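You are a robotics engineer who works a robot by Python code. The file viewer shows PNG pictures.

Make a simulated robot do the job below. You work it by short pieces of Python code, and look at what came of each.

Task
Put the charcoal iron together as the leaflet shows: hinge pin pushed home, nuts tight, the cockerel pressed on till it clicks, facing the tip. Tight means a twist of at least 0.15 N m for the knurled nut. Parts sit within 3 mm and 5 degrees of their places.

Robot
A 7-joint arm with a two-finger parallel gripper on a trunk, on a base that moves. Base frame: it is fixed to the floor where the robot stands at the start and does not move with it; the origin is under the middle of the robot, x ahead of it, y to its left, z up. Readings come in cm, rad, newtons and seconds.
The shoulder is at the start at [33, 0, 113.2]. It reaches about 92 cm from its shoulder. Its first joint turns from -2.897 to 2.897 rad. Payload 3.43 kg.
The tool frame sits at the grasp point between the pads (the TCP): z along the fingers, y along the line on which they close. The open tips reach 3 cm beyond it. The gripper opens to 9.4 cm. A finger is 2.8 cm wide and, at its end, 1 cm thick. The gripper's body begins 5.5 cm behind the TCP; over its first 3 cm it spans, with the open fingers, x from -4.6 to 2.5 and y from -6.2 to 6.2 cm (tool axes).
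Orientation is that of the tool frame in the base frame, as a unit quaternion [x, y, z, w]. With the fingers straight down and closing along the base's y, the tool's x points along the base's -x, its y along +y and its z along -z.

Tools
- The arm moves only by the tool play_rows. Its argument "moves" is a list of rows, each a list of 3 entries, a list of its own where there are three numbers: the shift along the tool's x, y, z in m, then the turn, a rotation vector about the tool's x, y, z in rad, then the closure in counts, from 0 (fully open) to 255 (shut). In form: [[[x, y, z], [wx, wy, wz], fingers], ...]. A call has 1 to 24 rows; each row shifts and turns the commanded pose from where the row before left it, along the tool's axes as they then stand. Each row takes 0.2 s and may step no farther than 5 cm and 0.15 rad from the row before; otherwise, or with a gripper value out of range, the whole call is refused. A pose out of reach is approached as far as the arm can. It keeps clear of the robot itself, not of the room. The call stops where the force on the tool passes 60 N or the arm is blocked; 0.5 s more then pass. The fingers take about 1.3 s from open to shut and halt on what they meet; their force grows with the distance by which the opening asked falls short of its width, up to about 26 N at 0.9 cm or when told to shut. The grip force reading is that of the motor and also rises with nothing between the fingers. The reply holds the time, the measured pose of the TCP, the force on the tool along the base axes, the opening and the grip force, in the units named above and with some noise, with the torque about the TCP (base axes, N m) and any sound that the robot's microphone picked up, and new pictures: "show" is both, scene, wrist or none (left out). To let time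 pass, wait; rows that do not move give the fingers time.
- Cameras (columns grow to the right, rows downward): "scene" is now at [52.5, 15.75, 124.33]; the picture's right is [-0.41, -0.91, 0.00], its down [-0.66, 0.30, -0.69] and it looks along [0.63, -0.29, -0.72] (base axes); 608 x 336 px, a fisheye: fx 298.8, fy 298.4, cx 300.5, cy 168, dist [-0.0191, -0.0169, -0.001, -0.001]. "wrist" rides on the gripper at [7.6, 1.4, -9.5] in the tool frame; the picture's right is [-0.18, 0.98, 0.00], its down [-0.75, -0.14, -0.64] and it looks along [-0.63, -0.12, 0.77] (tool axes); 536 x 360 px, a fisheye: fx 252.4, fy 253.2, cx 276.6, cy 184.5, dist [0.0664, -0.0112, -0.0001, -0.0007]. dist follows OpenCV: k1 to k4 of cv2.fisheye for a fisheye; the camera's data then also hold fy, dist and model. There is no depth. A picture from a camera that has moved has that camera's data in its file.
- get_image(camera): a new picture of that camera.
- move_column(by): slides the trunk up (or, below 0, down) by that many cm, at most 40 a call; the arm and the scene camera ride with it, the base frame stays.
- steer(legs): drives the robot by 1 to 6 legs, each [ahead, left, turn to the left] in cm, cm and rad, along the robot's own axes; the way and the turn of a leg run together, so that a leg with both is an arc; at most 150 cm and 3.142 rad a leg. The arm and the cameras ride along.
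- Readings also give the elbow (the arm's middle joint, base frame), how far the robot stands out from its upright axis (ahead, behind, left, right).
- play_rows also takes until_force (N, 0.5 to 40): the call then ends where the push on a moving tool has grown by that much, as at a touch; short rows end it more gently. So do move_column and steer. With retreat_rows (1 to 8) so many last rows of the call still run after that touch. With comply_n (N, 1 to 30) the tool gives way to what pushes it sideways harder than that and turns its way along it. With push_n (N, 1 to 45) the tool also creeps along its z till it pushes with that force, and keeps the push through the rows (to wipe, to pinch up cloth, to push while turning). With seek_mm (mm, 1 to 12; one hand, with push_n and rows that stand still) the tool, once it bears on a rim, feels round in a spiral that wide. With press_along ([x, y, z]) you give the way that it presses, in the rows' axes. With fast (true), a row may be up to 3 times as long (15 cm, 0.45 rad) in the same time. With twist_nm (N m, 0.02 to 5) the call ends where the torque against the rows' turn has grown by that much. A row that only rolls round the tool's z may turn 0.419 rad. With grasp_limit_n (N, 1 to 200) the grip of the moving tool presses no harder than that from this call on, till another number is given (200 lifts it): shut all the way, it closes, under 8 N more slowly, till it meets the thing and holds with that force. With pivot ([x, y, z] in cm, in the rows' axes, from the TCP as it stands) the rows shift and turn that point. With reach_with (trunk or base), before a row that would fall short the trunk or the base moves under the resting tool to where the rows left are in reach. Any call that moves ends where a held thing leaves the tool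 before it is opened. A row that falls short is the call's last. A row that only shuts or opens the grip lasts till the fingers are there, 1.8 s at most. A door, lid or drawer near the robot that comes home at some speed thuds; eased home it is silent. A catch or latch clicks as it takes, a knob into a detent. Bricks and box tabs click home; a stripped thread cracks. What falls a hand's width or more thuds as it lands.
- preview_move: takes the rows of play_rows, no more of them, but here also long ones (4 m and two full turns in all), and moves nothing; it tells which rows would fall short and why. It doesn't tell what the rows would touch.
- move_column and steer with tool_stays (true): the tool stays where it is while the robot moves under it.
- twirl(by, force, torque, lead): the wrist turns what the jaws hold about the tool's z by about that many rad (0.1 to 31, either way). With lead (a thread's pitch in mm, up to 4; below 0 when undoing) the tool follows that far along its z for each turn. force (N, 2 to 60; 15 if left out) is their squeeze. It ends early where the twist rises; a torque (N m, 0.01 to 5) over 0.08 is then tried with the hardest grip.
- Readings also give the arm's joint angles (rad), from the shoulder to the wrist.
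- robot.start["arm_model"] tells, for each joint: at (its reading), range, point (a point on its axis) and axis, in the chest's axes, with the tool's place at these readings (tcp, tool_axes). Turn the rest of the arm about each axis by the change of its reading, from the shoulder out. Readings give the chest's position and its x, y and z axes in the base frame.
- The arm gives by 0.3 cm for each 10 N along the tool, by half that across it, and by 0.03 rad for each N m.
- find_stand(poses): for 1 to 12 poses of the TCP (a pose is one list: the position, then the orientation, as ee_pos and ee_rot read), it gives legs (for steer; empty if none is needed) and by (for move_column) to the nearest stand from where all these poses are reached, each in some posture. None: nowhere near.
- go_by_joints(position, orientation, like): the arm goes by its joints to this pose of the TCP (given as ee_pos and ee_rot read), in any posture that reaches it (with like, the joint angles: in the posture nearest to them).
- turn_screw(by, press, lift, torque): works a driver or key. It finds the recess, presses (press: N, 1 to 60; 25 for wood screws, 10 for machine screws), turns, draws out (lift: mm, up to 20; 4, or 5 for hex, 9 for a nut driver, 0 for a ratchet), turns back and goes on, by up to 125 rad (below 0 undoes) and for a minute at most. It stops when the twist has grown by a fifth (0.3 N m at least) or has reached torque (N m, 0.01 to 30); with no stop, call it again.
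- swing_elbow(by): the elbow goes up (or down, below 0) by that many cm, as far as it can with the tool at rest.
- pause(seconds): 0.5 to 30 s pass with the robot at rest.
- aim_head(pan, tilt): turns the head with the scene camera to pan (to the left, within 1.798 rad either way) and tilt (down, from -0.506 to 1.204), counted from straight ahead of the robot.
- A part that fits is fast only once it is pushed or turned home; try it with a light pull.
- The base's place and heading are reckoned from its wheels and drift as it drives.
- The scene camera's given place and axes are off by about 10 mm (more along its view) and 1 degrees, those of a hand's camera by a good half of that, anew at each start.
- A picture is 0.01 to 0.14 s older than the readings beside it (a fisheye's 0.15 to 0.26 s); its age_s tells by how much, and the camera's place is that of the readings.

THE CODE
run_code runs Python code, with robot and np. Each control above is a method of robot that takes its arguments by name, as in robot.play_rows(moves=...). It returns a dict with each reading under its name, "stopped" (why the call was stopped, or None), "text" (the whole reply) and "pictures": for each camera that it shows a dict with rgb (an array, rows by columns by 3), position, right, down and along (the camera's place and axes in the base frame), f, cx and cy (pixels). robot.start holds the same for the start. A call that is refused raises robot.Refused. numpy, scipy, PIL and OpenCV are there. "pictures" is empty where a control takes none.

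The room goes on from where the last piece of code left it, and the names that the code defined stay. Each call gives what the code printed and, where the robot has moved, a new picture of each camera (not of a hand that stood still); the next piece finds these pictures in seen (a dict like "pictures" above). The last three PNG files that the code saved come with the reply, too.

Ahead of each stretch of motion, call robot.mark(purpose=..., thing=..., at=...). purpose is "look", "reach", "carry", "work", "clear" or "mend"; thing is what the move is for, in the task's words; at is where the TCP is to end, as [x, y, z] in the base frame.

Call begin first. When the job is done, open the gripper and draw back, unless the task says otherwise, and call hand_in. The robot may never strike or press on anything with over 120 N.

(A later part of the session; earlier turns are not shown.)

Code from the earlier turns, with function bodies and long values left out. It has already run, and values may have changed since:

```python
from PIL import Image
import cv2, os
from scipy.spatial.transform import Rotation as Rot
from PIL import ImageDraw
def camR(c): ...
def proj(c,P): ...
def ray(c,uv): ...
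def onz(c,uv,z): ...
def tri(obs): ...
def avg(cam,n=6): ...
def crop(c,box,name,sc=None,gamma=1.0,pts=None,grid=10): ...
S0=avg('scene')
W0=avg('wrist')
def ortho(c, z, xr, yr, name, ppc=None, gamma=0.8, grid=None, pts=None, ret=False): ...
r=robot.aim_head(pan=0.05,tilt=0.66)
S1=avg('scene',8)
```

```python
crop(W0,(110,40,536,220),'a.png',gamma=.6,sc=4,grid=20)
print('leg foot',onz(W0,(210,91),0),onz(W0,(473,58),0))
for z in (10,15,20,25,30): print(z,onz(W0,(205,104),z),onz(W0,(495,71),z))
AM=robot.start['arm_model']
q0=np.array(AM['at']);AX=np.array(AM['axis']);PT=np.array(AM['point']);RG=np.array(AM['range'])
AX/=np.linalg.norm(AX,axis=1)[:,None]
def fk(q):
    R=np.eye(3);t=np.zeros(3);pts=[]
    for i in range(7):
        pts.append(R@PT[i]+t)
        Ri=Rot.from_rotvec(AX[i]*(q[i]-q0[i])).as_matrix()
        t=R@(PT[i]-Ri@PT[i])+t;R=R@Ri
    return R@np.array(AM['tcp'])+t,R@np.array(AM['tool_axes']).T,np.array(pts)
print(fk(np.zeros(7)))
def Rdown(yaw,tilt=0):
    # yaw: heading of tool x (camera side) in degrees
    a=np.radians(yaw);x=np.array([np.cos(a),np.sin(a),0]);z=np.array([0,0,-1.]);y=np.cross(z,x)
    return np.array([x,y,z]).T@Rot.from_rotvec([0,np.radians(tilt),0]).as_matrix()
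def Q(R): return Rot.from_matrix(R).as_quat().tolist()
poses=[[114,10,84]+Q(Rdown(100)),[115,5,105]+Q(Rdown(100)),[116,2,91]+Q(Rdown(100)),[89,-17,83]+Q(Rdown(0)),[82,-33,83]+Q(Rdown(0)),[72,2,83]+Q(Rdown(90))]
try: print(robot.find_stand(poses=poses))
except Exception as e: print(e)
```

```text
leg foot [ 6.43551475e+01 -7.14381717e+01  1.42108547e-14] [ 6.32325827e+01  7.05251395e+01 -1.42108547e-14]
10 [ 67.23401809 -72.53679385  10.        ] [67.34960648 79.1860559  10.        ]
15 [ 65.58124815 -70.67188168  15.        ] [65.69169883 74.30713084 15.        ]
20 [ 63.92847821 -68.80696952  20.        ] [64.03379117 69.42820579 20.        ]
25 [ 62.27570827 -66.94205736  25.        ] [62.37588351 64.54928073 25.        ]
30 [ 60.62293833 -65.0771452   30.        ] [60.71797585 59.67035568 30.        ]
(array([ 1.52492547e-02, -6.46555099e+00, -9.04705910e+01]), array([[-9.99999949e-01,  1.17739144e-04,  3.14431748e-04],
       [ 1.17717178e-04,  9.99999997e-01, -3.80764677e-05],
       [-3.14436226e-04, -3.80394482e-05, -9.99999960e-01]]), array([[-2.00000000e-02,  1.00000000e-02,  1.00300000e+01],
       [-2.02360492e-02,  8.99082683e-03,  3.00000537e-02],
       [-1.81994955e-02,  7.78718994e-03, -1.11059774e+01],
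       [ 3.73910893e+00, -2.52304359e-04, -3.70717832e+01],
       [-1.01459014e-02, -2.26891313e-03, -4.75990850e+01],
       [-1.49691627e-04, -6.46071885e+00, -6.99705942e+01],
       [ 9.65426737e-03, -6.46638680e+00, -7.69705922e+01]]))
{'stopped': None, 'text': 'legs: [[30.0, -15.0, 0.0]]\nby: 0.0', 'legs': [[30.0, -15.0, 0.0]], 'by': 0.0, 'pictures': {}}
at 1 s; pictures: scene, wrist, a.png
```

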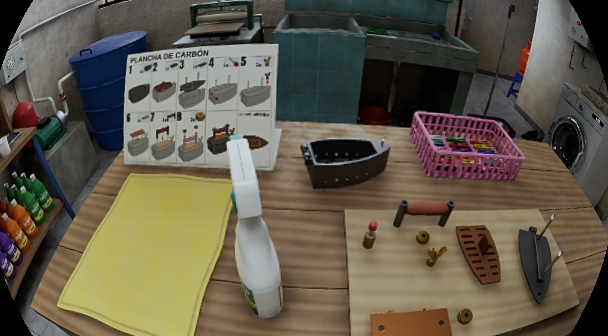

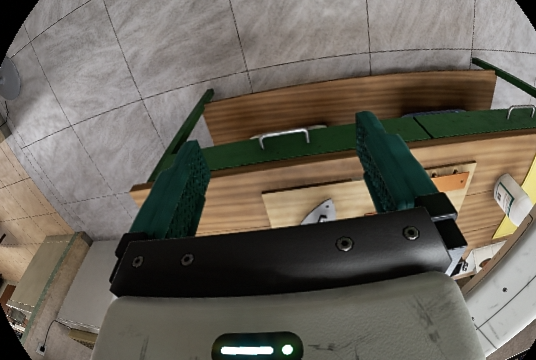

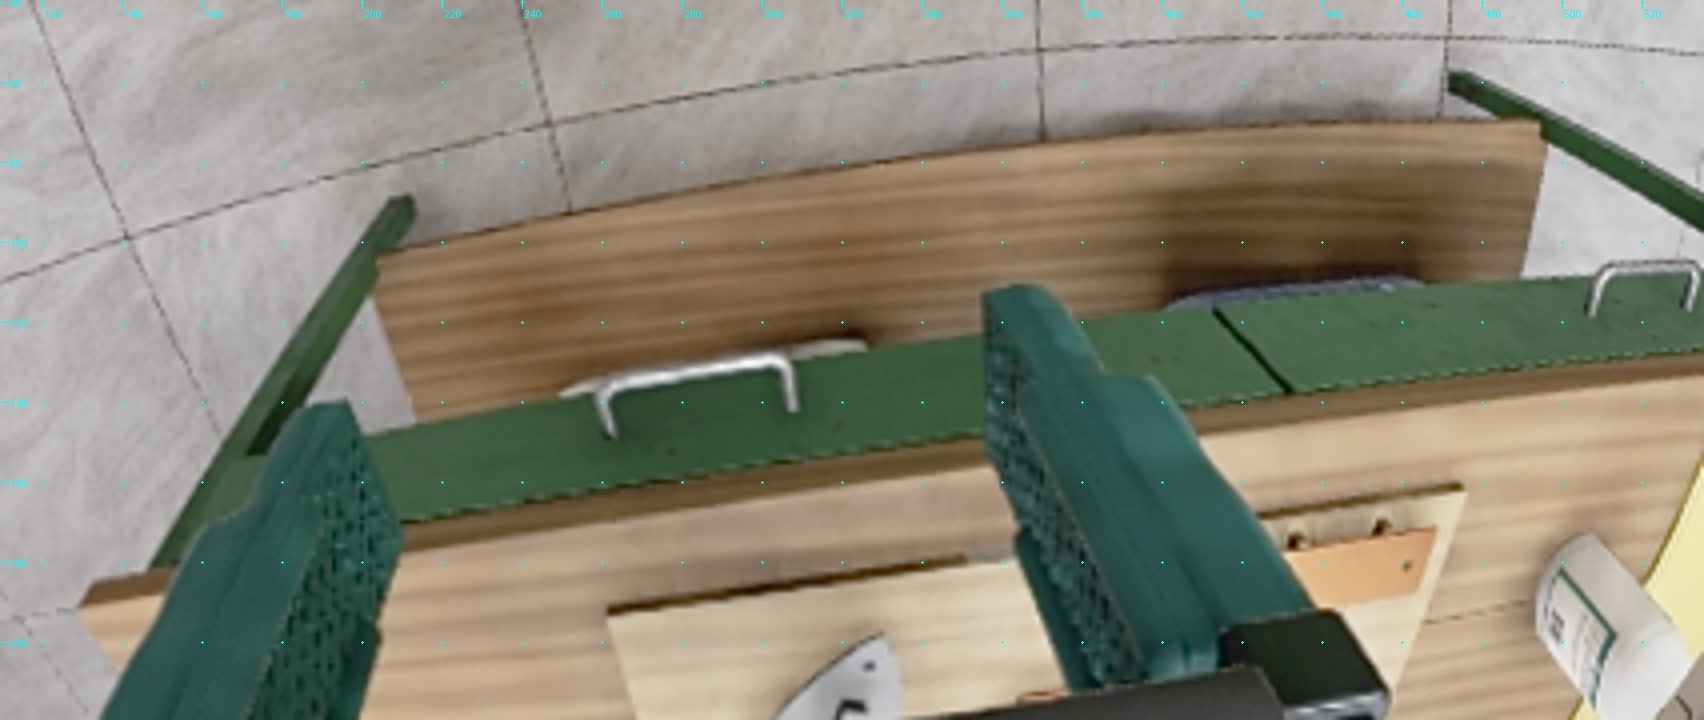

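```python
for z in (5,20,35,70): print(z,[np.round(onz(W0,(u,0),z)[:2],1) for u in (250,280,310,340,370,400,430,460)])
from scipy.optimize import least_squares
def ik(p,R,chest,qi,w=0.02):
    def f(q):
        t,Rr,_=fk(q)
        return np.r_[(t+chest-p),30*Rot.from_matrix(Rr@R.T).as_rotvec(),w*(q-qi)]
    s=least_squares(f,np.clip(qi,RG[:,0]+1e-3,RG[:,1]-1e-3),bounds=(RG[:,0],RG[:,1]))
    return s.x,np.linalg.norm(s.fun[:6]),fk(s.x)[2][3]+chest
rng=np.random.default_rng(0)
def sols(p,R,chest,n=25):
    out=[]
    for i in range(n):
        q,e,el=ik(np.array(p,float),R,np.array(chest,float),rng.uniform(RG[:,0],RG[:,1]))
        if e<.05: out.append((el,q))
    out.sort(key=lambda a:-a[0][2])
    return out
np.set_printoptions(precision=2,suppress=True,linewidth=160)
for p,yaw in [([89,-17,83],180),([114,10,84],100)]:
    print(p,yaw)
    for el,q in sols(p,Rdown(yaw),[58,-5,118]): print(el,q)
```

```text
5 [array([ 26.6, -41.4]), array([ 29.1, -29.2]), array([ 31.1, -16.8]), array([32.6, -4.1]), array([33.5,  9.1]), array([33.9, 23.2]), array([33.6, 38.5]), array([32.7, 55.5])]
20 [array([ 27.1, -40. ]), array([ 29.3, -29.3]), array([ 31. , -18.6]), array([32.2, -7.5]), array([33. ,  4.1]), array([33.4, 16.4]), array([33.2, 29.7]), array([32.4, 44.5])]
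35 [array([ 27.5, -38.6]), array([ 29.4, -29.5]), array([ 30.8, -20.3]), array([ 31.9, -10.9]), array([32.6, -1. ]), array([32.9,  9.5]), array([32.7, 20.9]), array([32. , 33.5])]
70 [array([ 28.5, -35.4]), array([ 29.6, -29.9]), array([ 30.5, -24.4]), array([ 31.2, -18.8]), array([ 31.6, -12.8]), array([31.8, -6.5]), array([31.6,  0.3]), array([31.2,  7.9])]
[89, -17, 83] 180
[ 80.57 -31.1  132.13] [ 0.92  2.04 -2.57  2.08 -1.5   0.51 -2.28]
[ 78.18 -34.14 129.55] [ 1.03  1.96 -2.42  2.08 -1.58  0.66 -2.27]
[ 91.93   6.1  128.76] [-0.38  1.94  2.44  2.46  2.08  0.75  1.01]
[ 73.81 -38.28 123.65] [ 1.21  1.78 -2.2   2.08 -1.69  0.93 -2.3 ]
[ 91.15  12.02 119.13] [-0.56  1.65  2.07  2.09 -1.38 -1.1  -1.55]
[ 90.33  13.47 116.2 ] [-0.61  1.56  2.    2.09 -1.34 -1.2  -1.52]
[ 64.24 -40.39 108.12] [ 1.49  1.34 -2.02  2.46  1.08 -1.48  1.05]
[ 63.77 -38.36 102.41] [-1.63 -1.15  1.41  2.1  -2.01  1.65 -2.53]
[81.13 15.87 97.55] [-0.85  1.02  1.88  2.46  2.15  1.82  1.52]
[79.18 14.59 94.41] [-0.87  0.91  1.84  2.45  2.2   1.92  1.58]
[114, 10, 84] 100
[ 89.51  11.98 128.44] [-0.55  1.94  2.57  1.54  0.92  0.69 -2.22]
[ 94.26  -8.11 126.07] [ 0.16  1.86 -2.37  1.57  1.98 -0.81  2.52]
[ 94.29  -8.47 125.8 ] [ 0.17  1.85 -2.36  1.57  1.96 -0.82  2.53]
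[ 85.19  20.42 120.23] [-0.84  1.68  2.08  1.58  1.45  1.06 -2.43]
[ 93.86 -14.34 114.04] [ 0.35  1.49 -1.86  1.14 -1.52  1.27 -0.95]
[ 84.31  21.07 113.78] [-0.88  1.48  1.85  1.14 -1.61 -1.28  1.12]
[ 83.96  21.17 112.45] [-0.89  1.44  1.78  1.14 -1.54 -1.33  1.12]
[ 83.93  21.18 112.33] [-0.89  1.44  1.77  1.14 -1.53 -1.34  1.13]
[ 93.47 -14.73 112.01] [ 0.37  1.43 -1.75  1.14 -1.63  1.35 -0.95]
[ 92.91 -16.32 111.5 ] [ 0.41  1.41 -1.77  1.58  1.41 -1.37  2.6 ]
[ 82.29  19.5  103.88] [ 2.25 -1.15 -1.85  1.17 -1.08 -1.64  1.2 ]
[ 81.19  20.19 103.26] [ 2.21 -1.15 -1.66  1.57  1.99  1.66 -2.34]
[ 89.9  -14.27 101.12] [ 0.39  1.08 -1.39  1.56  1.07 -1.73  2.47]
[81.95 12.43 95.39] [-0.7   0.83  0.61  1.26 -0.48 -1.95  1.47]
[87.42 -8.04 95.34] [ 0.18  0.83 -0.6   1.26 -2.67  1.95 -1.3 ]
[87.15 -9.07 95.16] [ 0.25  0.85 -1.02  1.52  0.76 -1.94  2.29]
[81.98 11.99 95.09] [ 2.46 -0.82 -2.57  1.26 -0.45 -1.96  1.49]
[81.72  9.88 93.41] [-0.66  0.78  0.81  1.49  2.55  2.01 -2.01]
at 1 s; pictures: none, as the robot has not moved
```

```python
jobs={'grate':([89,-17,84],Rdown(180)),'grateUp':([89,-17,100],Rdown(180)),'lid':([82,-33,84],Rdown(157)),'shield':([72.5,2,83],Rdown(270)),'nut':([73,-8,83],Rdown(250)),
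'in':([114,10,86],Rdown(280)),'high':([114,9,106],Rdown(280)),'rearnut':([113,15,99],Rdown(280)),'pinG':([92,9,86],Rdown(420,-40)),'pinI':([104,19,87],Rdown(370,50))}
qn=np.array([0.6,1.8,-2.2,1.9,1.6,-1.0,-0.5])
for ch in ([57,-10,113],[57,-10,120],[57,-10,126],[55,-6,120],[55,-6,126]):
    print(ch)
    for k,(p,R) in jobs.items():
        qi=qn.copy()
        if k.startswith('pin'): qi[6]=-2.3
        q,e,el=ik(np.array(p,float),R,np.array(ch,float),qi,w=.1); print('  ',k,round(e,2),q,el)
```

```text
[57, -10, 113]
   grate 0.0 [ 1.23  1.79 -2.04  2.56  1.29 -1.13  1.34] [ 72.52 -43.28 119.43]
   grateUp 0.0 [ 1.38  2.16 -1.53  2.56  1.96 -1.11  1.1 ] [ 66.56 -39.36 133.92]
   lid 0.0 [ 1.67  1.92 -2.12  2.52  1.32 -0.97  1.22] [ 56.48 -45.68 123.82]
   shield 9.78 [ 0.02  2.03 -2.57  2.57  1.12 -0.62  0.88] [ 91.63  -8.52 126.74]
   nut 12.39 [ 0.59  1.94 -2.57  2.57  1.09 -0.68  0.69] [ 87.84 -28.08 123.58]
   in 0.0 [ 0.23  1.77 -2.    1.52  1.81 -1.16 -0.54] [ 93.52 -14.85 118.7 ]
   high 0.0 [ 0.28  2.03 -1.77  1.45  2.06 -1.45 -0.65] [ 90.25 -15.73 128.88]
   rearnut 0.0 [ 0.15  1.93 -1.85  1.46  1.97 -1.35 -0.54] [ 92.18 -11.78 125.22]
   pinG 0.0 [ 0.05  1.8  -2.04  1.87  2.09 -1.63 -2.55] [ 93.63  -8.41 119.75]
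   pinI 0.0 [ 0.27  1.46 -2.03  2.14  0.36 -1.51 -1.2 ] [ 93.2  -16.66 107.2 ]
[57, -10, 120]
   grate 0.0 [ 1.25  1.53 -2.15  2.47  1.07 -1.25  1.31] [ 71.59 -44.11 116.47]
   grateUp 0.78 [ 1.23  2.16 -1.86  2.57  1.72 -0.93  1.19] [ 70.83 -38.35 139.9 ]
   lid 0.0 [ 1.7   1.65 -2.21  2.43  1.11 -1.11  1.22] [ 55.25 -47.23 120.74]
   shield 5.77 [ 0.26  1.63 -2.57  2.57  0.75 -1.01  0.93] [ 93.51 -17.43 119.26]
   nut 6.89 [ 1.81  0.65 -2.57  2.57  0.4  -2.01 -0.2 ] [ 54.34 -29.89  88.6 ]
   in 0.0 [ 0.19  1.65 -2.07  1.46  1.72 -1.09 -0.54] [ 94.05 -13.87 121.29]
   high 0.0 [ 0.28  1.95 -1.85  1.52  1.97 -1.33 -0.61] [ 91.46 -16.2  132.82]
   rearnut 0.0 [ 0.14  1.84 -1.93  1.48  1.89 -1.25 -0.51] [ 93.23 -11.65 128.64]
   pinG 0.0 [ 0.01  1.67 -2.13  1.79  1.98 -1.57 -2.56] [ 94.13  -7.23 121.68]
   pinI 0.0 [ 0.27  1.31 -2.12  2.01  0.21 -1.46 -1.2 ] [ 91.9  -16.38 108.6 ]
[57, -10, 126]
   grate 0.0 [ 1.28  1.36 -2.24  2.35  0.92 -1.29  1.25] [ 70.21 -43.35 115.9 ]
   grateUp 0.27 [ 1.35  1.05 -1.56  2.57  1.28 -2.01  1.15] [ 67.7  -40.58 107.59]
   lid 0.0 [ 1.71  1.48 -2.29  2.32  0.97 -1.14  1.18] [ 54.66 -46.73 120.07]
   shield 0.62 [ 1.15  0.78 -2.57  2.57  0.42 -1.86  0.11] [ 68.67 -30.87  97.43]
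   nut 3.26 [ 1.52  0.92 -2.57  2.57  0.5  -1.74  0.1 ] [ 60.47 -37.5  101.1 ]
   in 0.0 [ 0.16  1.55 -2.12  1.37  1.67 -1.03 -0.55] [ 94.07 -12.61 123.19]
   high 0.0 [ 0.27  1.87 -1.92  1.55  1.9  -1.25 -0.58] [ 92.43 -16.15 135.81]
   rearnut 0.0 [ 0.12  1.75 -1.99  1.47  1.81 -1.18 -0.49] [ 93.89 -11.16 131.19]
   pinG 0.0 [-0.02  1.55 -2.19  1.7   1.89 -1.53 -2.57] [ 93.96  -6.1  123.16]
   pinI 0.0 [ 0.26  1.2  -2.18  1.88  0.1  -1.39 -1.19] [ 90.41 -15.85 110.57]
[55, -6, 120]
   grate 0.0 [ 1.28  1.6  -2.16  2.38  1.15 -1.15  1.19] [ 68.79 -40.62 119.21]
   grateUp 0.0 [ 1.29  2.16 -1.89  2.5   1.73 -0.92  1.06] [ 67.05 -35.2  139.82]
   lid 0.0 [ 1.64  1.73 -2.23  2.31  1.22 -0.99  1.12] [ 55.3  -43.1  123.71]
   shield 6.01 [ 0.5   1.62 -2.57  2.57  0.75 -1.02  0.69] [ 88.68 -21.9  118.72]
   nut 5.81 [ 2.07  0.62 -2.57  2.57  0.37 -2.01 -0.48] [ 47.64 -23.76  88.08]
   in 0.0 [ 0.25  1.65 -2.07  1.42  1.74 -1.09 -0.63] [ 91.78 -11.94 121.04]
   high 0.0 [ 0.34  1.94 -1.85  1.48  1.97 -1.35 -0.7 ] [ 89.21 -14.11 132.39]
   rearnut 0.0 [ 0.21  1.84 -1.93  1.46  1.89 -1.26 -0.59] [ 91.08  -9.98 128.47]
   pinG 0.0 [ 0.09  1.69 -2.16  1.82  1.95 -1.56 -2.62] [ 92.19  -6.3  122.42]
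   pinI 0.0 [ 0.4   1.29 -2.12  2.03  0.16 -1.4  -1.28] [ 88.57 -16.7  107.87]
[55, -6, 126]
   grate 0.0 [ 1.29  1.43 -2.23  2.28  1.   -1.19  1.14] [ 67.87 -40.17 118.52]
   grateUp 0.0 [ 1.24  2.01 -2.05  2.49  1.48 -0.93  1.17] [ 69.42 -37.26 140.32]
   lid 0.0 [ 1.66  1.55 -2.28  2.21  1.08 -1.04  1.1 ] [ 54.65 -43.13 122.69]
   shield 0.88 [ 1.36  0.8  -2.57  2.57  0.42 -1.84 -0.09] [ 62.2  -29.36  97.88]
   nut 1.72 [ 1.83  0.86 -2.57  2.57  0.45 -1.79 -0.21] [ 50.34 -31.63  99.35]
   in 0.0 [ 0.21  1.54 -2.12  1.33  1.68 -1.03 -0.65] [ 91.85 -10.63 122.96]
   high 0.0 [ 0.33  1.86 -1.92  1.5   1.9  -1.26 -0.67] [ 90.14 -14.14 135.43]
   rearnut 0.0 [ 0.19  1.75 -1.99  1.45  1.82 -1.18 -0.57] [ 91.76  -9.51 131.06]
   pinG 0.0 [ 0.06  1.57 -2.23  1.72  1.86 -1.52 -2.63] [ 92.2   -5.12 123.89]
   pinI 0.0 [ 0.4   1.18 -2.18  1.89  0.05 -1.32 -1.27] [ 87.07 -16.04 109.9 ]
at 1 s; pictures: none, as the robot has not moved
```

```python
jobs['shieldUp']=([75,3,89],Rdown(270));jobs['nutUp']=([76,-6,89],Rdown(250));jobs['cock']=([116.5,3,91],Rdown(280))
res=[]
for cx in (52,54,56):
  for cy in (-4,2,8):
    for cz in (122,127,132,137):
        E=0;m=9;mn=9
        for k,(p,R) in jobs.items():
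            qi=qn.copy()
            if k.startswith('pin'): qi[6]=-2.3
            q,e,el=ik(np.array(p,float),R,np.array([cx,cy,cz],float),qi,w=.1);E+=e;m=min(m,2.566-q[3]);mn=min(mn,q[3])
        print(cx,cy,cz,round(E,2),round(m,2),round(mn,2))
```

```text
52 -4 122 15.44 0.0 1.22
52 -4 127 4.11 0.0 1.15
52 -4 132 0.47 0.04 1.0
52 -4 137 3.08 0.17 0.77
52 2 122 14.46 0.0 1.24
52 2 127 3.96 0.0 1.18
52 2 132 0.9 0.02 1.07
52 2 137 2.28 0.15 0.89
52 8 122 9.7 0.0 1.23
52 8 127 2.43 0.0 1.16
52 8 132 0.25 0.03 1.06
52 8 137 1.55 0.16 0.89
54 -4 122 19.56 0.0 1.35
54 -4 127 7.31 0.0 1.28
54 -4 132 3.42 0.0 1.16
54 -4 137 6.09 0.14 0.98
54 2 122 19.63 0.0 1.37
54 2 127 7.67 0.0 1.31
54 2 132 2.58 0.0 1.22
54 2 137 5.42 0.13 1.07
54 8 122 14.35 0.0 1.36
54 8 127 4.6 0.0 1.3
54 8 132 1.72 0.0 1.21
54 8 137 3.05 0.13 1.07
56 -4 122 24.63 0.0 1.46
56 -4 127 12.29 0.0 1.39
56 -4 132 6.73 0.0 1.28
56 -4 137 10.76 0.12 1.13
56 2 122 23.87 0.0 1.48
56 2 127 10.98 0.0 1.43
56 2 132 6.48 0.0 1.34
56 2 137 9.85 0.11 1.2
56 8 122 19.18 0.0 1.47
56 8 127 7.79 0.0 1.42
56 8 132 3.72 0.0 1.33
56 8 137 5.77 0.11 1.22
at 1 s; pictures: none, as the robot has not moved
```

```python
def brief(r):
    print({k:r.get(k) for k in ['stopped','time_s','ee_pos','ee_rot','ft_force','torque','opening','grasp_force','joint angles','elbow','chest position']})
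    known=('time_s','ee_pos','ee_rot','ft_force:','torque:','opening','grasp_force','joint angles','elbow','trunk travel','robot x','stands out','chest','head pan')
    ex=[l for l in r['text'].split('\n') if not l.startswith(known)]
    if ex: print('  >>',ex)
robot.mark(purpose='reach',thing='grate',at=[57,-25,132])
r=robot.move_column(by=19);brief(r)
r=robot.steer(legs=[[19.5,7,0]]);print(r['text'])
robot.mark(purpose='look',thing='parts of the iron',at=r['ee_pos'])
r=robot.aim_head(pan=-0.62,tilt=1.0);brief(r)
```

```text
{'stopped': None, 'time_s': 4.3, 'ee_pos': [37.82, -32.01, 131.84], 'ee_rot': [0.0, 1.0, 0.0, -0.001], 'ft_force': [0.3, 0.3, 0.7], 'torque': [0.01, -0.01, 0.01], 'opening': 9.4, 'grasp_force': 0.0, 'joint angles': [0.468, 1.658, 1.03, 2.032, -1.916, -2.004, -2.601], 'elbow': [64.51, -19.57, 137.27], 'chest position': [33.0, 0.03, 132.14]}
time_s: 6.7
ee_pos: [57.4, -24.87, 131.94]
ee_rot: [-0.001, 1.0, 0.0, -0.001]
ft_force: [0.1, 0.4, -0.1]
torque: [0.01, 0.03, -0.02]
opening: 9.4
grasp_force: 0.0
joint angles: [0.468, 1.66, 1.03, 2.032, -1.916, -2.005, -2.601]
elbow: [83.81, -11.99, 137.38]
trunk travel left (down, up): [-51.8, 9.2]
robot x, y, heading: [19.41, 7.14, 0.004]
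stands out: [72.1, 45.0, 33.8, 42.9]
chest position: [52.57, 7.29, 132.3]
chest axes: [[1.0, 0.0043, -0.0003], [-0.0043, 1.0, 0.0], [0.0003, 0.0, 1.0]]
head pan, tilt: [0.049, 0.658]
{'stopped': None, 'time_s': 8.1, 'ee_pos': [57.41, -24.92, 131.94], 'ee_rot': [-0.001, 1.0, 0.0, 0.0], 'ft_force': [0.3, -0.4, 0.2], 'torque': [0.01, 0.0, -0.01], 'opening': 9.4, 'grasp_force': 0.0, 'joint angles': [0.468, 1.66, 1.03, 2.032, -1.916, -2.005, -2.601], 'elbow': [84.0, -12.21, 137.5], 'chest position': [52.37, 7.15, 132.27]}
at 8 s; pictures: scene, wrist
```

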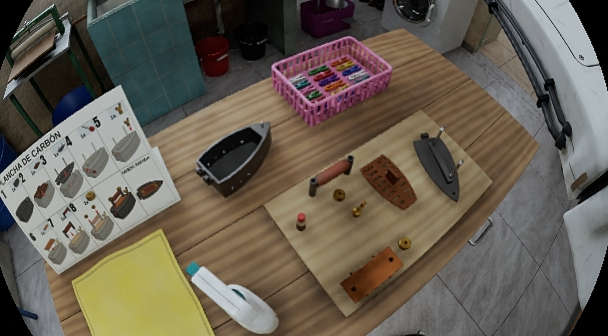

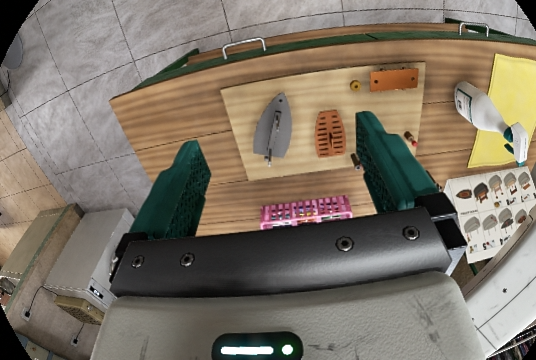

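```python
def snap(cam='wrist',n=5):
    Rs=[robot.get_image(camera=cam) for i in range(n)]
    L=[x['pictures'][cam] for x in Rs]
    c=dict(L[-1]); c['rgb']=np.mean([l['rgb'].astype(float) for l in L],0).round().astype(np.uint8)
    for k in ['position','right','down','along']: c[k]=np.mean([l[k] for l in L],0)
    return c
x=robot.get_image(camera='wrist');print(x['text'],[k for k in x])
S2=snap('scene');W1=snap()
print({k:v for k,v in W1.items() if k!='rgb'})
robot.mark(purpose='reach',thing='grate',at=[85,-16,104])
try:
    r=robot.go_by_joints(position=[85,-16,104],orientation=Q(Rdown(180)),like=[1.35,1.85,-2.1,2.2,1.5,-0.95,0.9]);brief(r)
except robot.Refused as e: print('refused',e)
```

```text
taken ['stopped', 'text', 'taken', 'pictures']
{'position': array([ 49.68, -23.37, 141.5 ]), 'right': array([0.18, 0.98, 0.  ]), 'down': array([ 0.75, -0.14,  0.64]), 'along': array([ 0.63, -0.12, -0.77]), 'f': 252.4, 'cx': 276.6, 'cy': 184.5, 'fy': 253.2, 'dist': array([ 0.07, -0.01, -0.  , -0.  ]), 'model': 'fisheye', 'age_s': 0.239}
{'stopped': None, 'time_s': 17.4, 'ee_pos': [85.02, -16.03, 103.9], 'ee_rot': [0.0, 1.0, 0.0, 0.0], 'ft_force': [0.2, 1.1, 0.1], 'torque': [0.01, 0.0, 0.05], 'opening': 9.4, 'grasp_force': 0.1, 'joint angles': [1.522, 1.868, -2.032, 2.337, 1.473, -1.037, 0.778], 'elbow': [58.05, -28.58, 141.68], 'chest position': [52.37, 7.15, 132.32]}
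at 17 s; pictures: scene, wrist
```

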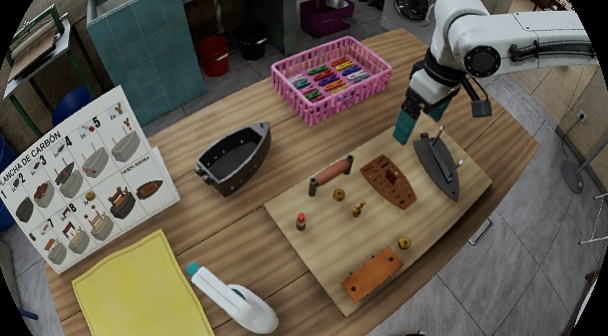

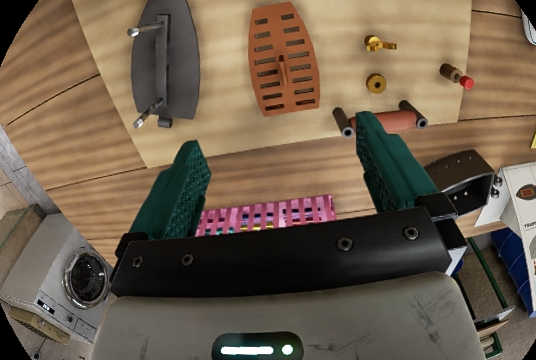

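```python
W2=snap();S3=snap('scene')
np.set_printoptions(precision=4)
for c in (W0,W1,W2): print(c['position'],camR(c).T.ravel())
print([robot.get_image(camera='wrist')['pictures']['wrist']['position'] for i in range(3)])
np.set_printoptions(precision=2)
crop(W2,(235,0,335,125),'a.png',sc=9)
crop(W1,(210,55,440,190),'b.png',sc=6)
crop(S3,(380,20,510,160),'c.png',sc=8)
```

```text
[ 30.05 -30.58 122.49] [ 0.1842  0.9829 -0.0015  0.7536 -0.1401  0.6423  0.6311 -0.1194 -0.7664]
[ 49.68 -23.37 141.5 ] [ 0.1809  0.9835  0.      0.7543 -0.1387  0.6417  0.6311 -0.1161 -0.767 ]
[ 77.2  -14.59 113.41] [ 0.1864  0.9825  0.0025  0.7524 -0.1444  0.6427  0.6318 -0.1179 -0.7661]
[array([ 77.2 , -14.59, 113.41]), array([ 77.2 , -14.59, 113.41]), array([ 77.2 , -14.59, 113.41])]
at 17 s; pictures: a.png, b.png, c.png
```

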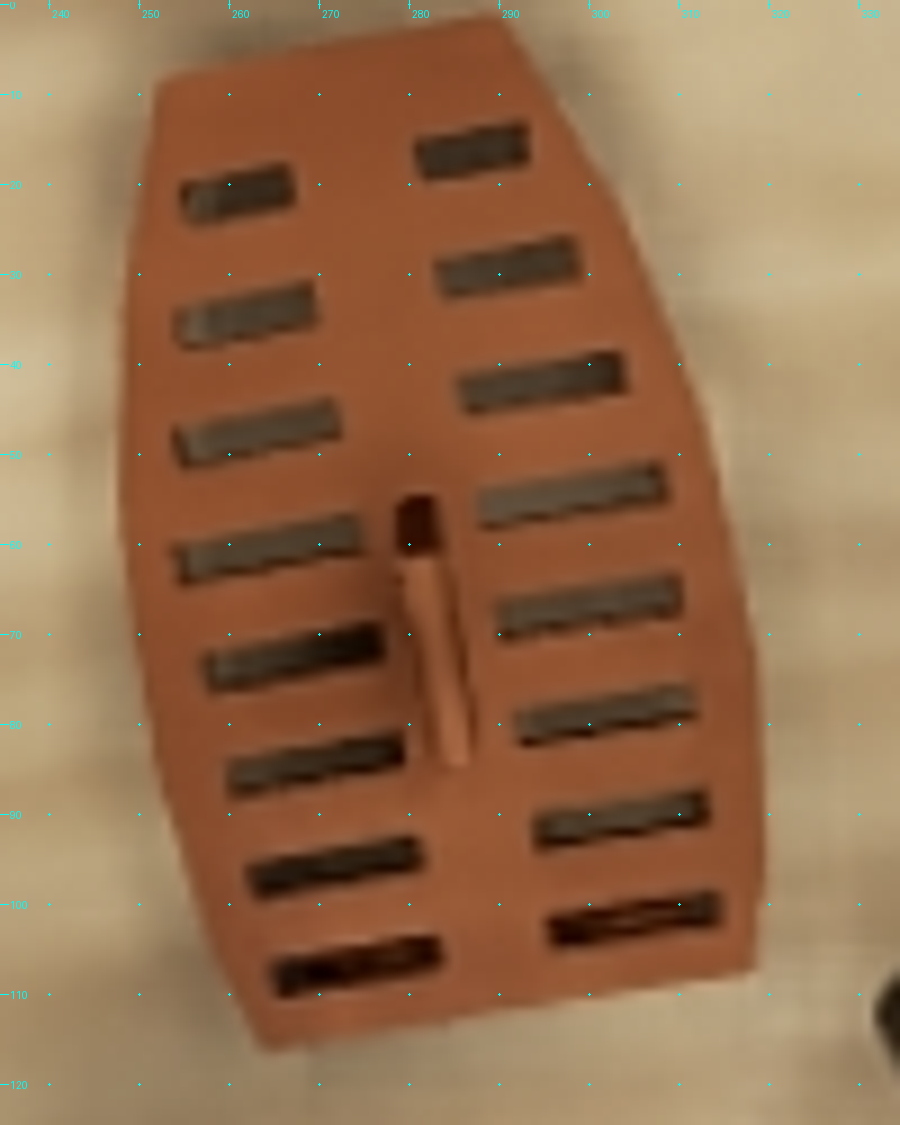

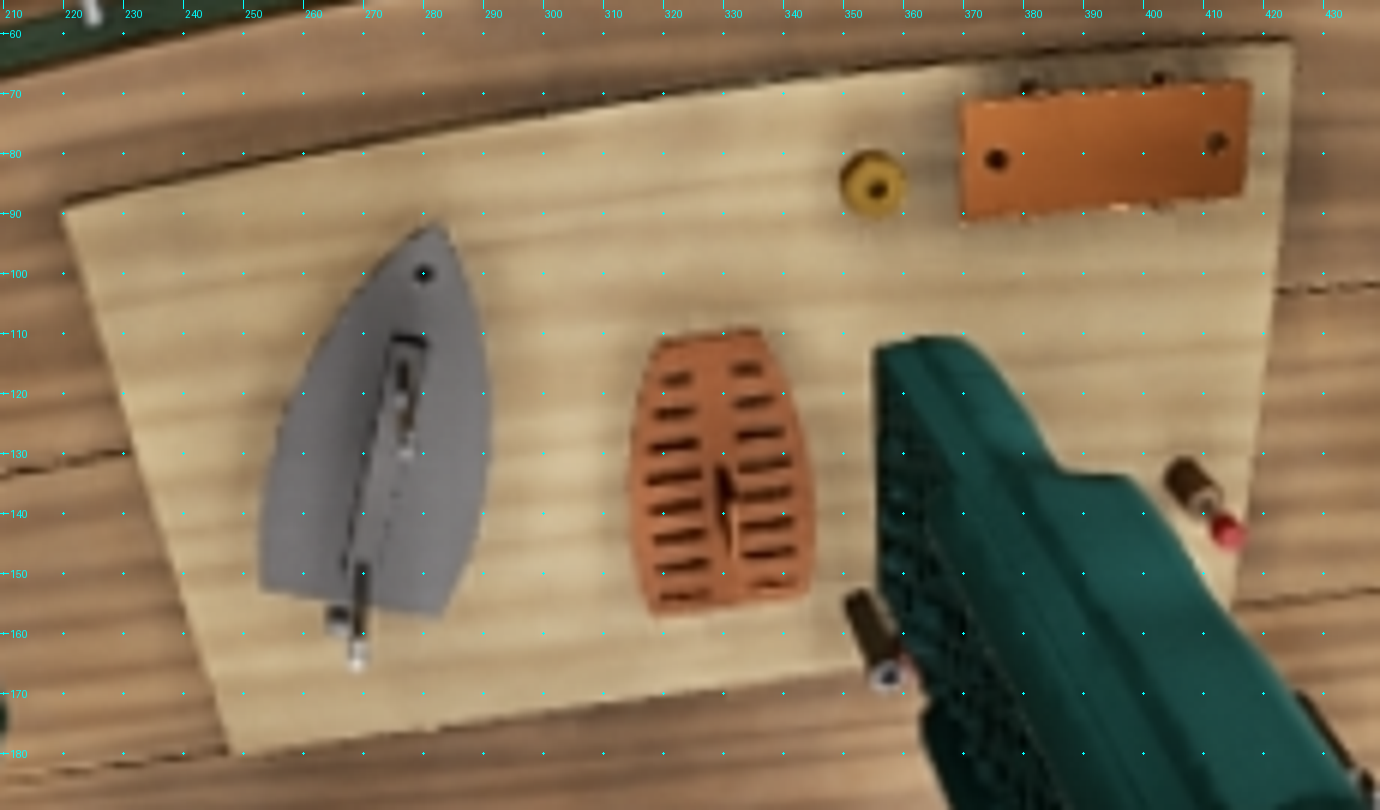

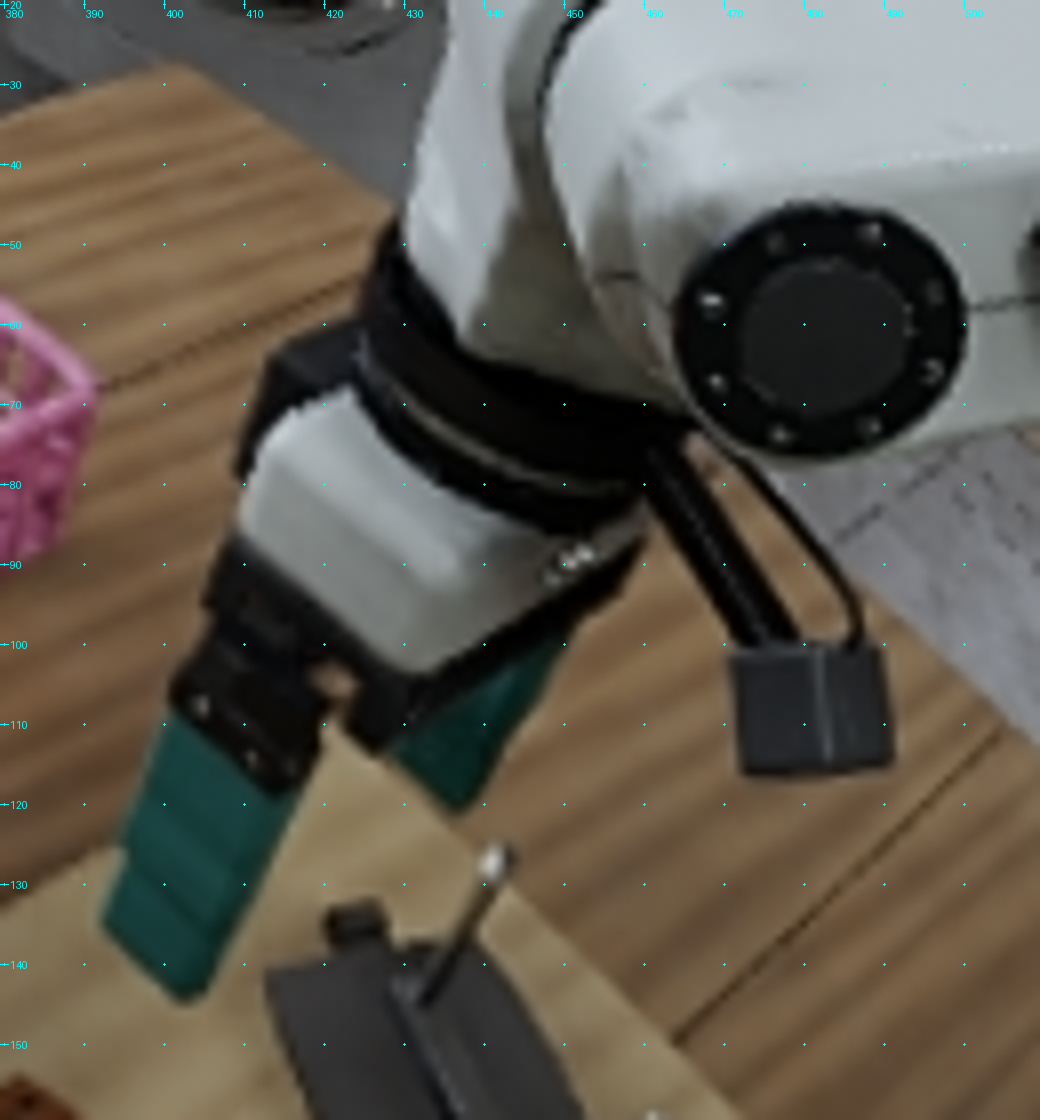

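```python
Rt=Rot.from_quat(r['ee_rot']).as_matrix();pt=np.array(r['ee_pos'])
tips=[pt+Rt@np.array([x,y,3]) for x in (-1.4,1.4) for y in (-5.7,-4.7,4.7,5.7)]+[pt+Rt@np.array([x,y,z]) for x in (-1.4,1.4) for y in (-4.7,4.7) for z in (2,1,0,-1,-2,-3,-4)]+[pt+Rt@np.array([2.5,y,-5.5]) for y in range(-6,7)]
crop(W2,(105,125,235,275),'a.png',sc=8,gamma=.6,pts=tips)
crop(W2,(340,95,475,250),'b.png',sc=8,gamma=.6,pts=tips)
for n,a,b in [('FL',(252.2,8.2),(318.3,111)),('FR',(289.7,1),(336,109)),('RL',(263.5,116.7),(317.7,157.3)),('RR',(318.5,107.2),(344,153.5)),('lid stud',(138,123.5),(269,164)),('board',(148,168),(248,180.5))]:
    print(n,tri([(W2,a),(W1,b)]))
```

```text
FL (array([ 77.32, -17.45,  80.69]), [array([-0.2,  0.2]), array([ 0.1, -0.1])])
FR (array([ 77.29, -12.94,  81.07]), [array([ 0.5, -0.2]), array([-0.2,  0.1])])
RL (array([ 91.42, -19.02,  81.21]), [array([ 0.2, -0.1]), array([-0.1,  0.1])])
RR (array([ 91.34, -11.34,  81.26]), [array([ 0.4, -0.1]), array([-0.2,  0. ])])
lid stud (array([ 85.33, -31.84,  89.61]), [array([-0.2,  0.9]), array([ 0.1, -0.4])])
board (array([ 96.84, -41.17,  80.12]), [array([-0. ,  0.6]), array([ 0. , -0.3])])
at 17 s; pictures: a.png, b.png
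```

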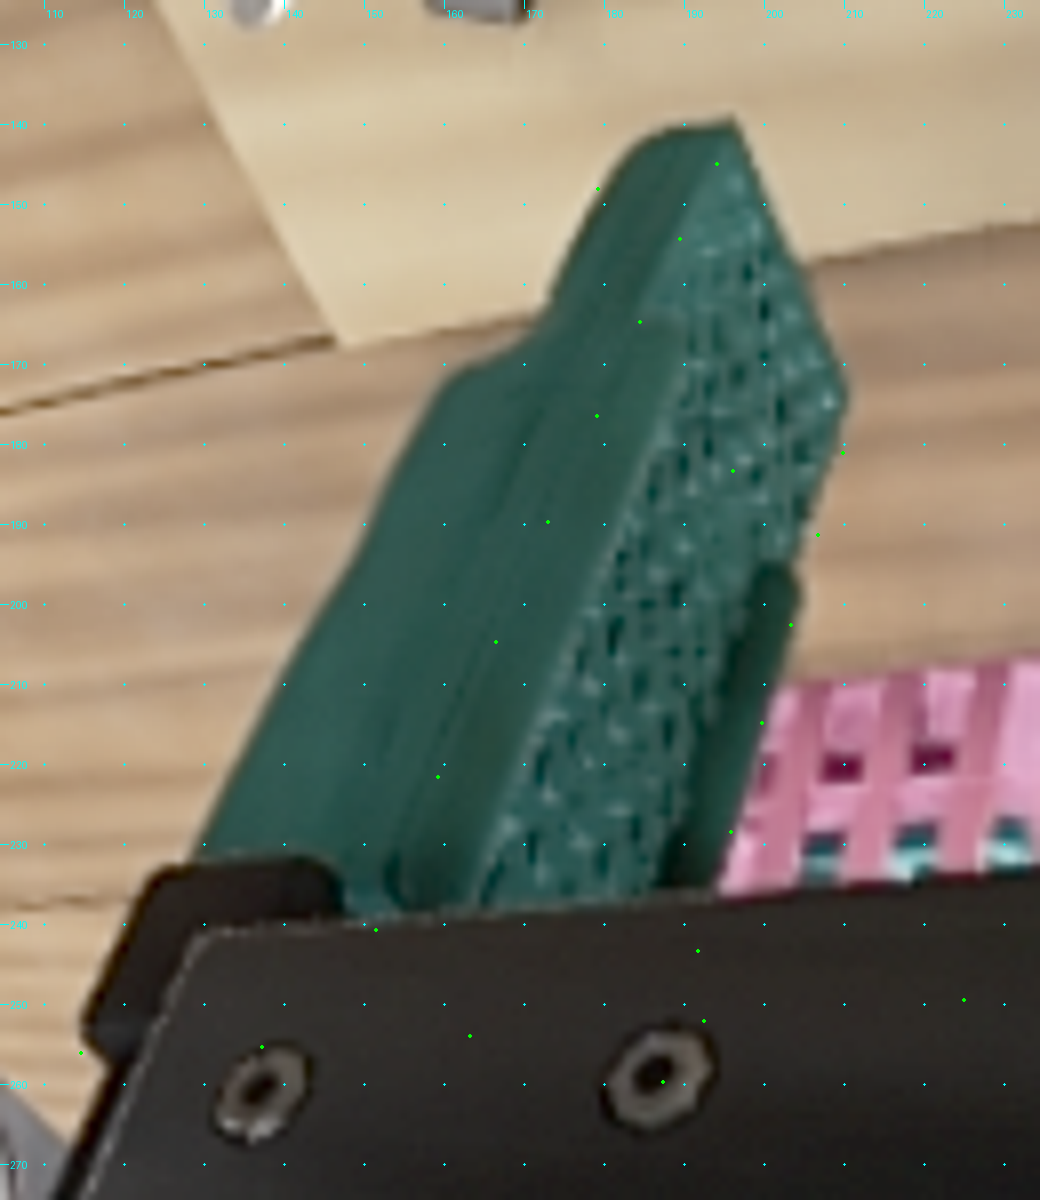

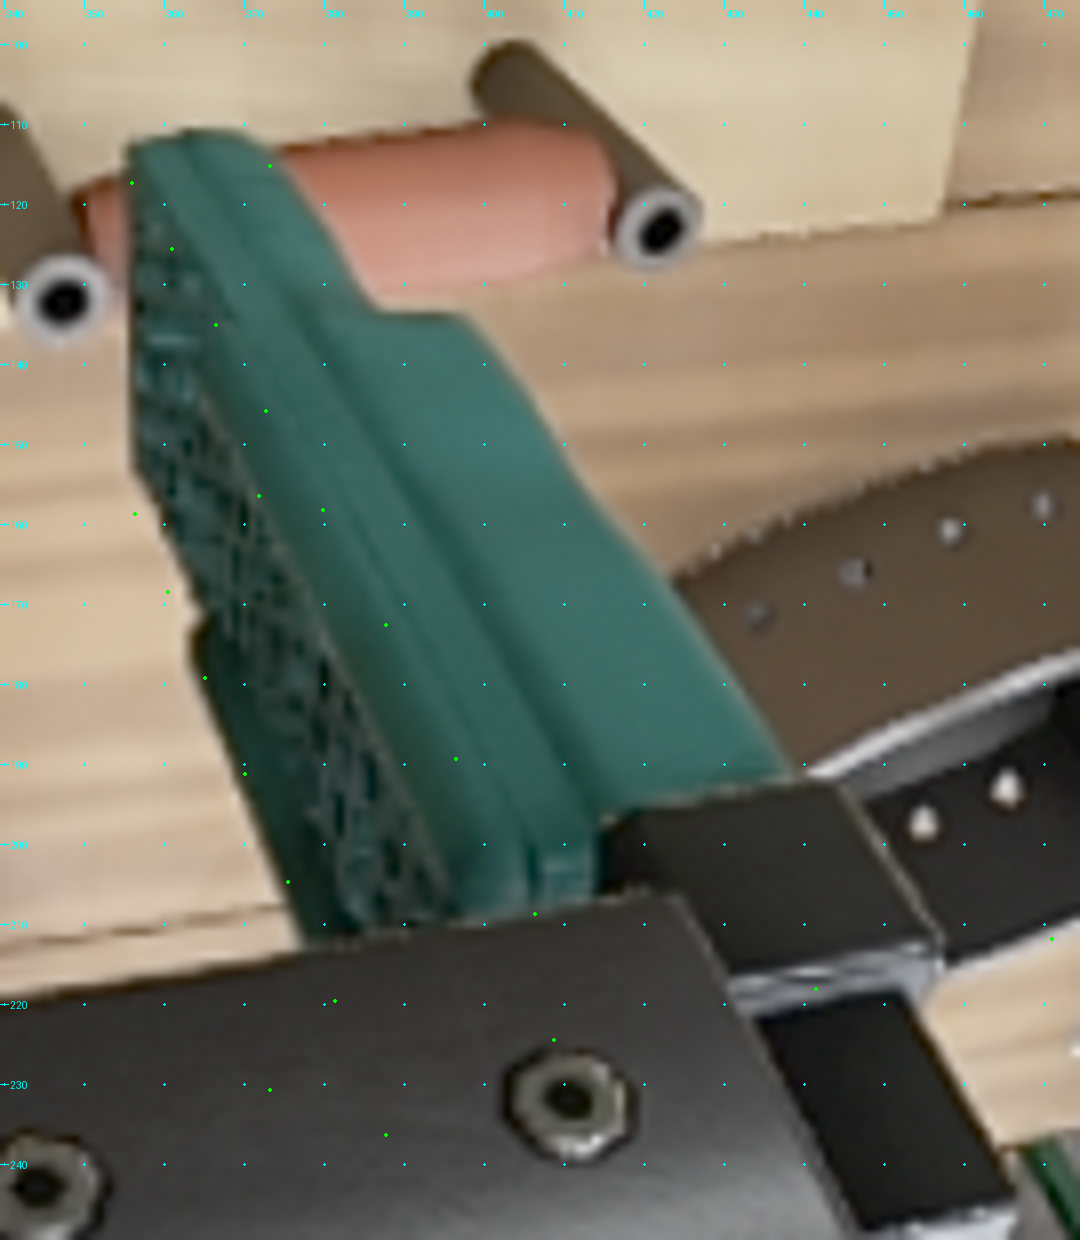

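```python
from scipy.spatial.transform import Slerp
ST={'r':r,'g':0}
LOG=[]
def pose():
    r=ST['r'];return np.array(r['ee_pos'],float),Rot.from_quat(r['ee_rot']).as_matrix()
def cnt(op): return int(round(np.clip(255*(1-op/9.4),0,255)))
def play(rows,quiet=False,**kw):
    r=robot.play_rows(moves=rows,**kw);ST['r']=r;ST['g']=rows[-1][2];LOG.append(r)
    if not quiet: brief(r)
    return r
def mkrows(wps,g=None,step=3.5,astep=0.12,rnd=3.0,start=None,ease=True,gspan=(0,1)):
    p,R=start or pose();P=[p];RR=[R]
    for w in wps:
        P.append(np.array(w[0],float));RR.append(w[1] if w[1] is not None else RR[-1])
    P=np.array(P);rot=Rot.from_matrix(np.array(RR))
    L=[max(np.linalg.norm(P[i+1]-P[i])/step,(rot[i].inv()*rot[i+1]).magnitude()/astep,1e-3) for i in range(len(P)-1)]
    T=np.r_[0,np.cumsum(L)];sl=Slerp(T,rot)
    n=int(np.ceil(T[-1]+(1.5 if ease else 0)-1e-6));n=max(n,1)
    v=np.ones(n)
    if ease and n>2:
        k=np.minimum(np.arange(n),np.arange(n)[::-1]);v=np.minimum(1,.45+.35*k)
    ts=np.clip(np.cumsum(v)/v.sum()*T[-1],0,T[-1])
    rows=[];g0=ST['g'];g=g0 if g is None else g
    for i,t in enumerate(ts):
        h=min(rnd/step,t,T[-1]-t);tt=np.clip(np.linspace(t-h,t+h,11),0,T[-1])
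        pn=np.array([np.interp(tt,T,P[:,j]).mean() for j in range(3)]);Rn=sl(tt).mean().as_matrix()
        fr=np.clip(((i+1)/n-gspan[0])/(gspan[1]-gspan[0]),0,1)
        rows.append([(R.T@(pn-p)/100).tolist(),Rot.from_matrix(R.T@Rn).as_rotvec().tolist(),int(round(g0+(g-g0)*fr))]);p,R=pn,Rn
    return rows
def go(wps,g=None,step=3.5,astep=0.12,rnd=3.0,ease=True,gspan=(0,1),start=None,**kw):
    rows=mkrows(wps,g,step,astep,rnd,start,ease,gspan)
    for i in range(0,len(rows),24):
        r=play(rows[i:i+24],**kw)
        if r['stopped']: break
    return r
V={}
def view(name,n=5):
    c=snap('wrist',n);c['ee']=pose();c['open']=ST['r']['opening'];V[name]=c
    p,R=c['ee'];print(name,'cam in tool',R.T@(c['position']-p),np.round(1000*Rot.from_matrix(R.T@camR(c)).as_rotvec(),1))
    return c
W1['ee']=(np.array([57.41,-24.92,131.94]),Rot.from_quat([-0.001,1,0,0]).as_matrix());W1['open']=9.4;V['W1']=W1
W2['ee']=pose();W2['open']=9.4;V['W2']=W2
robot.mark(purpose='reach',thing='grate',at=[85.6,-15.2,84.5])
go([([84.5,-15.2,92],Rdown(180))],g=cnt(3.0))
c=view('g1')
crop(c,(200,0,380,215),'a.png',sc=6,gamma=.7)
```

```text
{'stopped': None, 'time_s': 18.9, 'ee_pos': [84.28, -14.89, 92.03], 'ee_rot': [0.0, 1.0, 0.0, 0.002], 'ft_force': [-0.4, 0.3, 0.6], 'torque': [0.03, -0.02, 0.0], 'opening': 3.04, 'grasp_force': 0.0, 'joint angles': [1.463, 1.62, -2.271, 2.225, 1.134, -1.0, 0.883], 'elbow': [59.62, -29.45, 131.6], 'chest position': [52.37, 7.15, 132.26]}
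  >> ["joints allow a turn about the tool's z of: [2.793, -4.014]"]
g1 cam in tool [ 7.63  1.37 -9.68] [-503.  -609.3 1679.6]
at 19 s; pictures: scene, wrist, a.png
```

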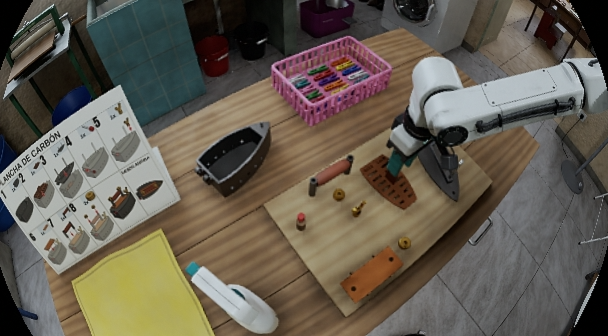

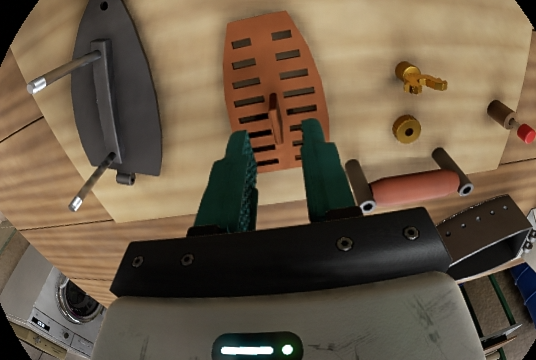

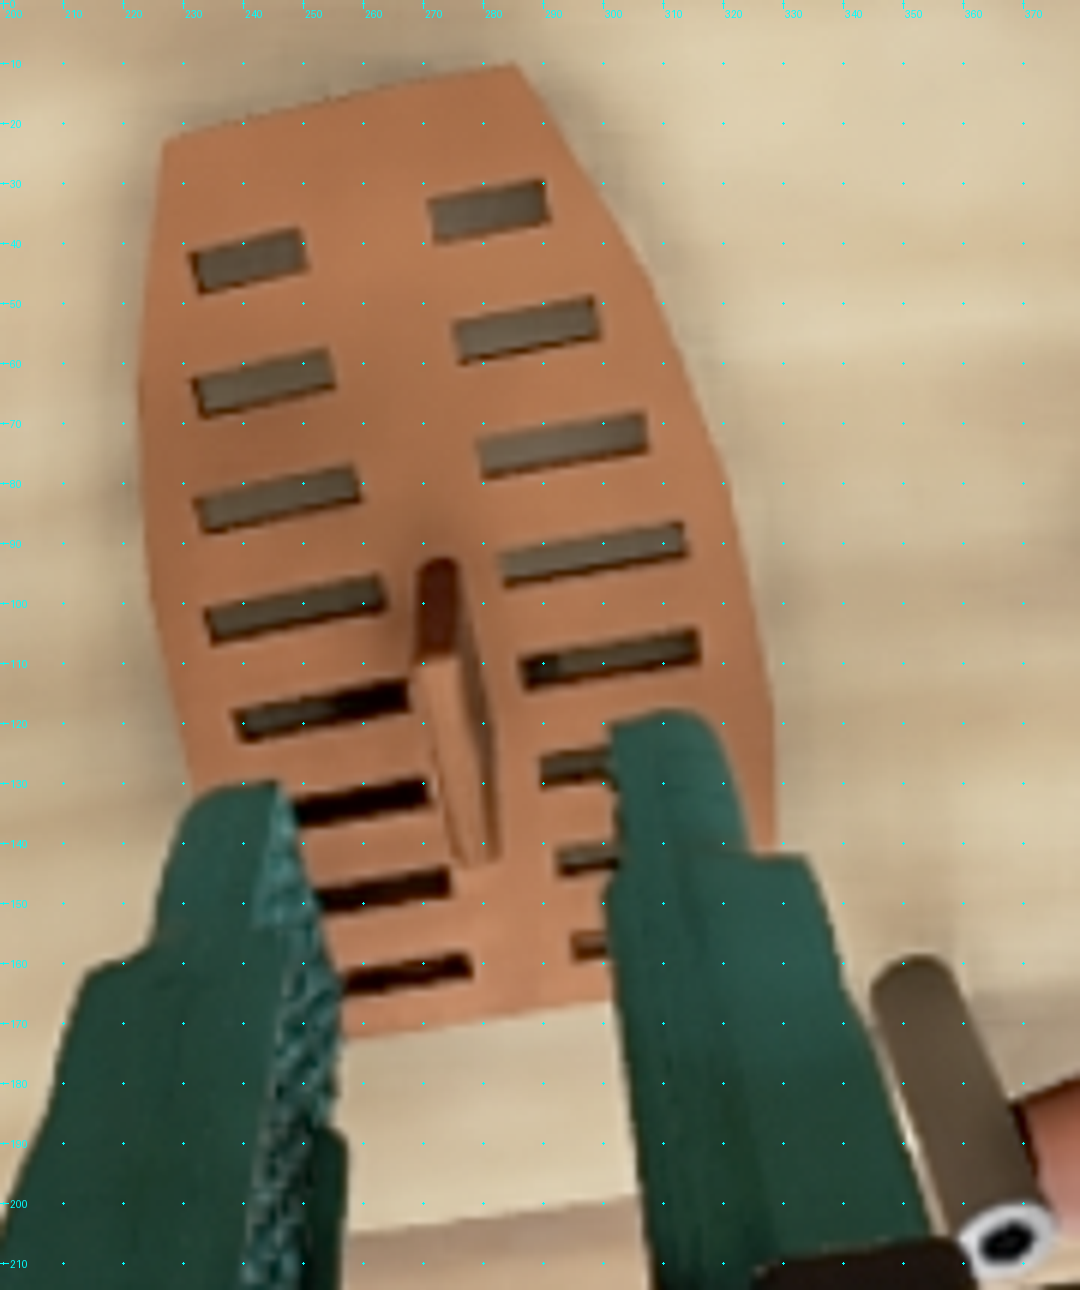

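```python
print(V['g1']['position'],seen['wrist']['position'])
r=robot.pause(seconds=0.5);ST['r']=r;brief(r)
c=view('g1b');print(c['position'])
q=np.array(r['joint angles']);print(np.array(r['chest axes']).T@fk(q)[0]+r['chest position'])
a=cv2.cvtColor(V['g1']['rgb'],cv2.COLOR_RGB2GRAY).astype(np.float32);b=cv2.cvtColor(c['rgb'],cv2.COLOR_RGB2GRAY).astype(np.float32)
print(cv2.findTransformECC(a[5:115,200:340],b[5:115,200:340],np.eye(2,3,dtype=np.float32),cv2.MOTION_TRANSLATION))
```

```text
[ 76.61 -13.52 101.68] [ 76.61 -13.52 101.68]
{'stopped': None, 'time_s': 19.4, 'ee_pos': [84.27, -14.9, 92.06], 'ee_rot': [0.0, 1.0, 0.0, 0.002], 'ft_force': [0.1, 0.6, 0.5], 'torque': [0.03, -0.01, 0.02], 'opening': 3.04, 'grasp_force': 0.0, 'joint angles': [1.463, 1.62, -2.271, 2.227, 1.134, -1.0, 0.883], 'elbow': [59.45, -29.57, 131.53], 'chest position': [52.37, 7.15, 132.26]}
  >> ['mean force: [-0.31, 0.35, 0.27]']
g1b cam in tool [ 7.63  1.37 -9.68] [-503.  -609.6 1679.6]
[ 76.6  -13.53 101.71]
[ 84.15 -15.08  92.14]
(0.9919376596997067, array([[1.  , 0.  , 0.35],
       [0.  , 1.  , 0.08]], dtype=float32))
at 19 s; pictures: scene, wrist
```

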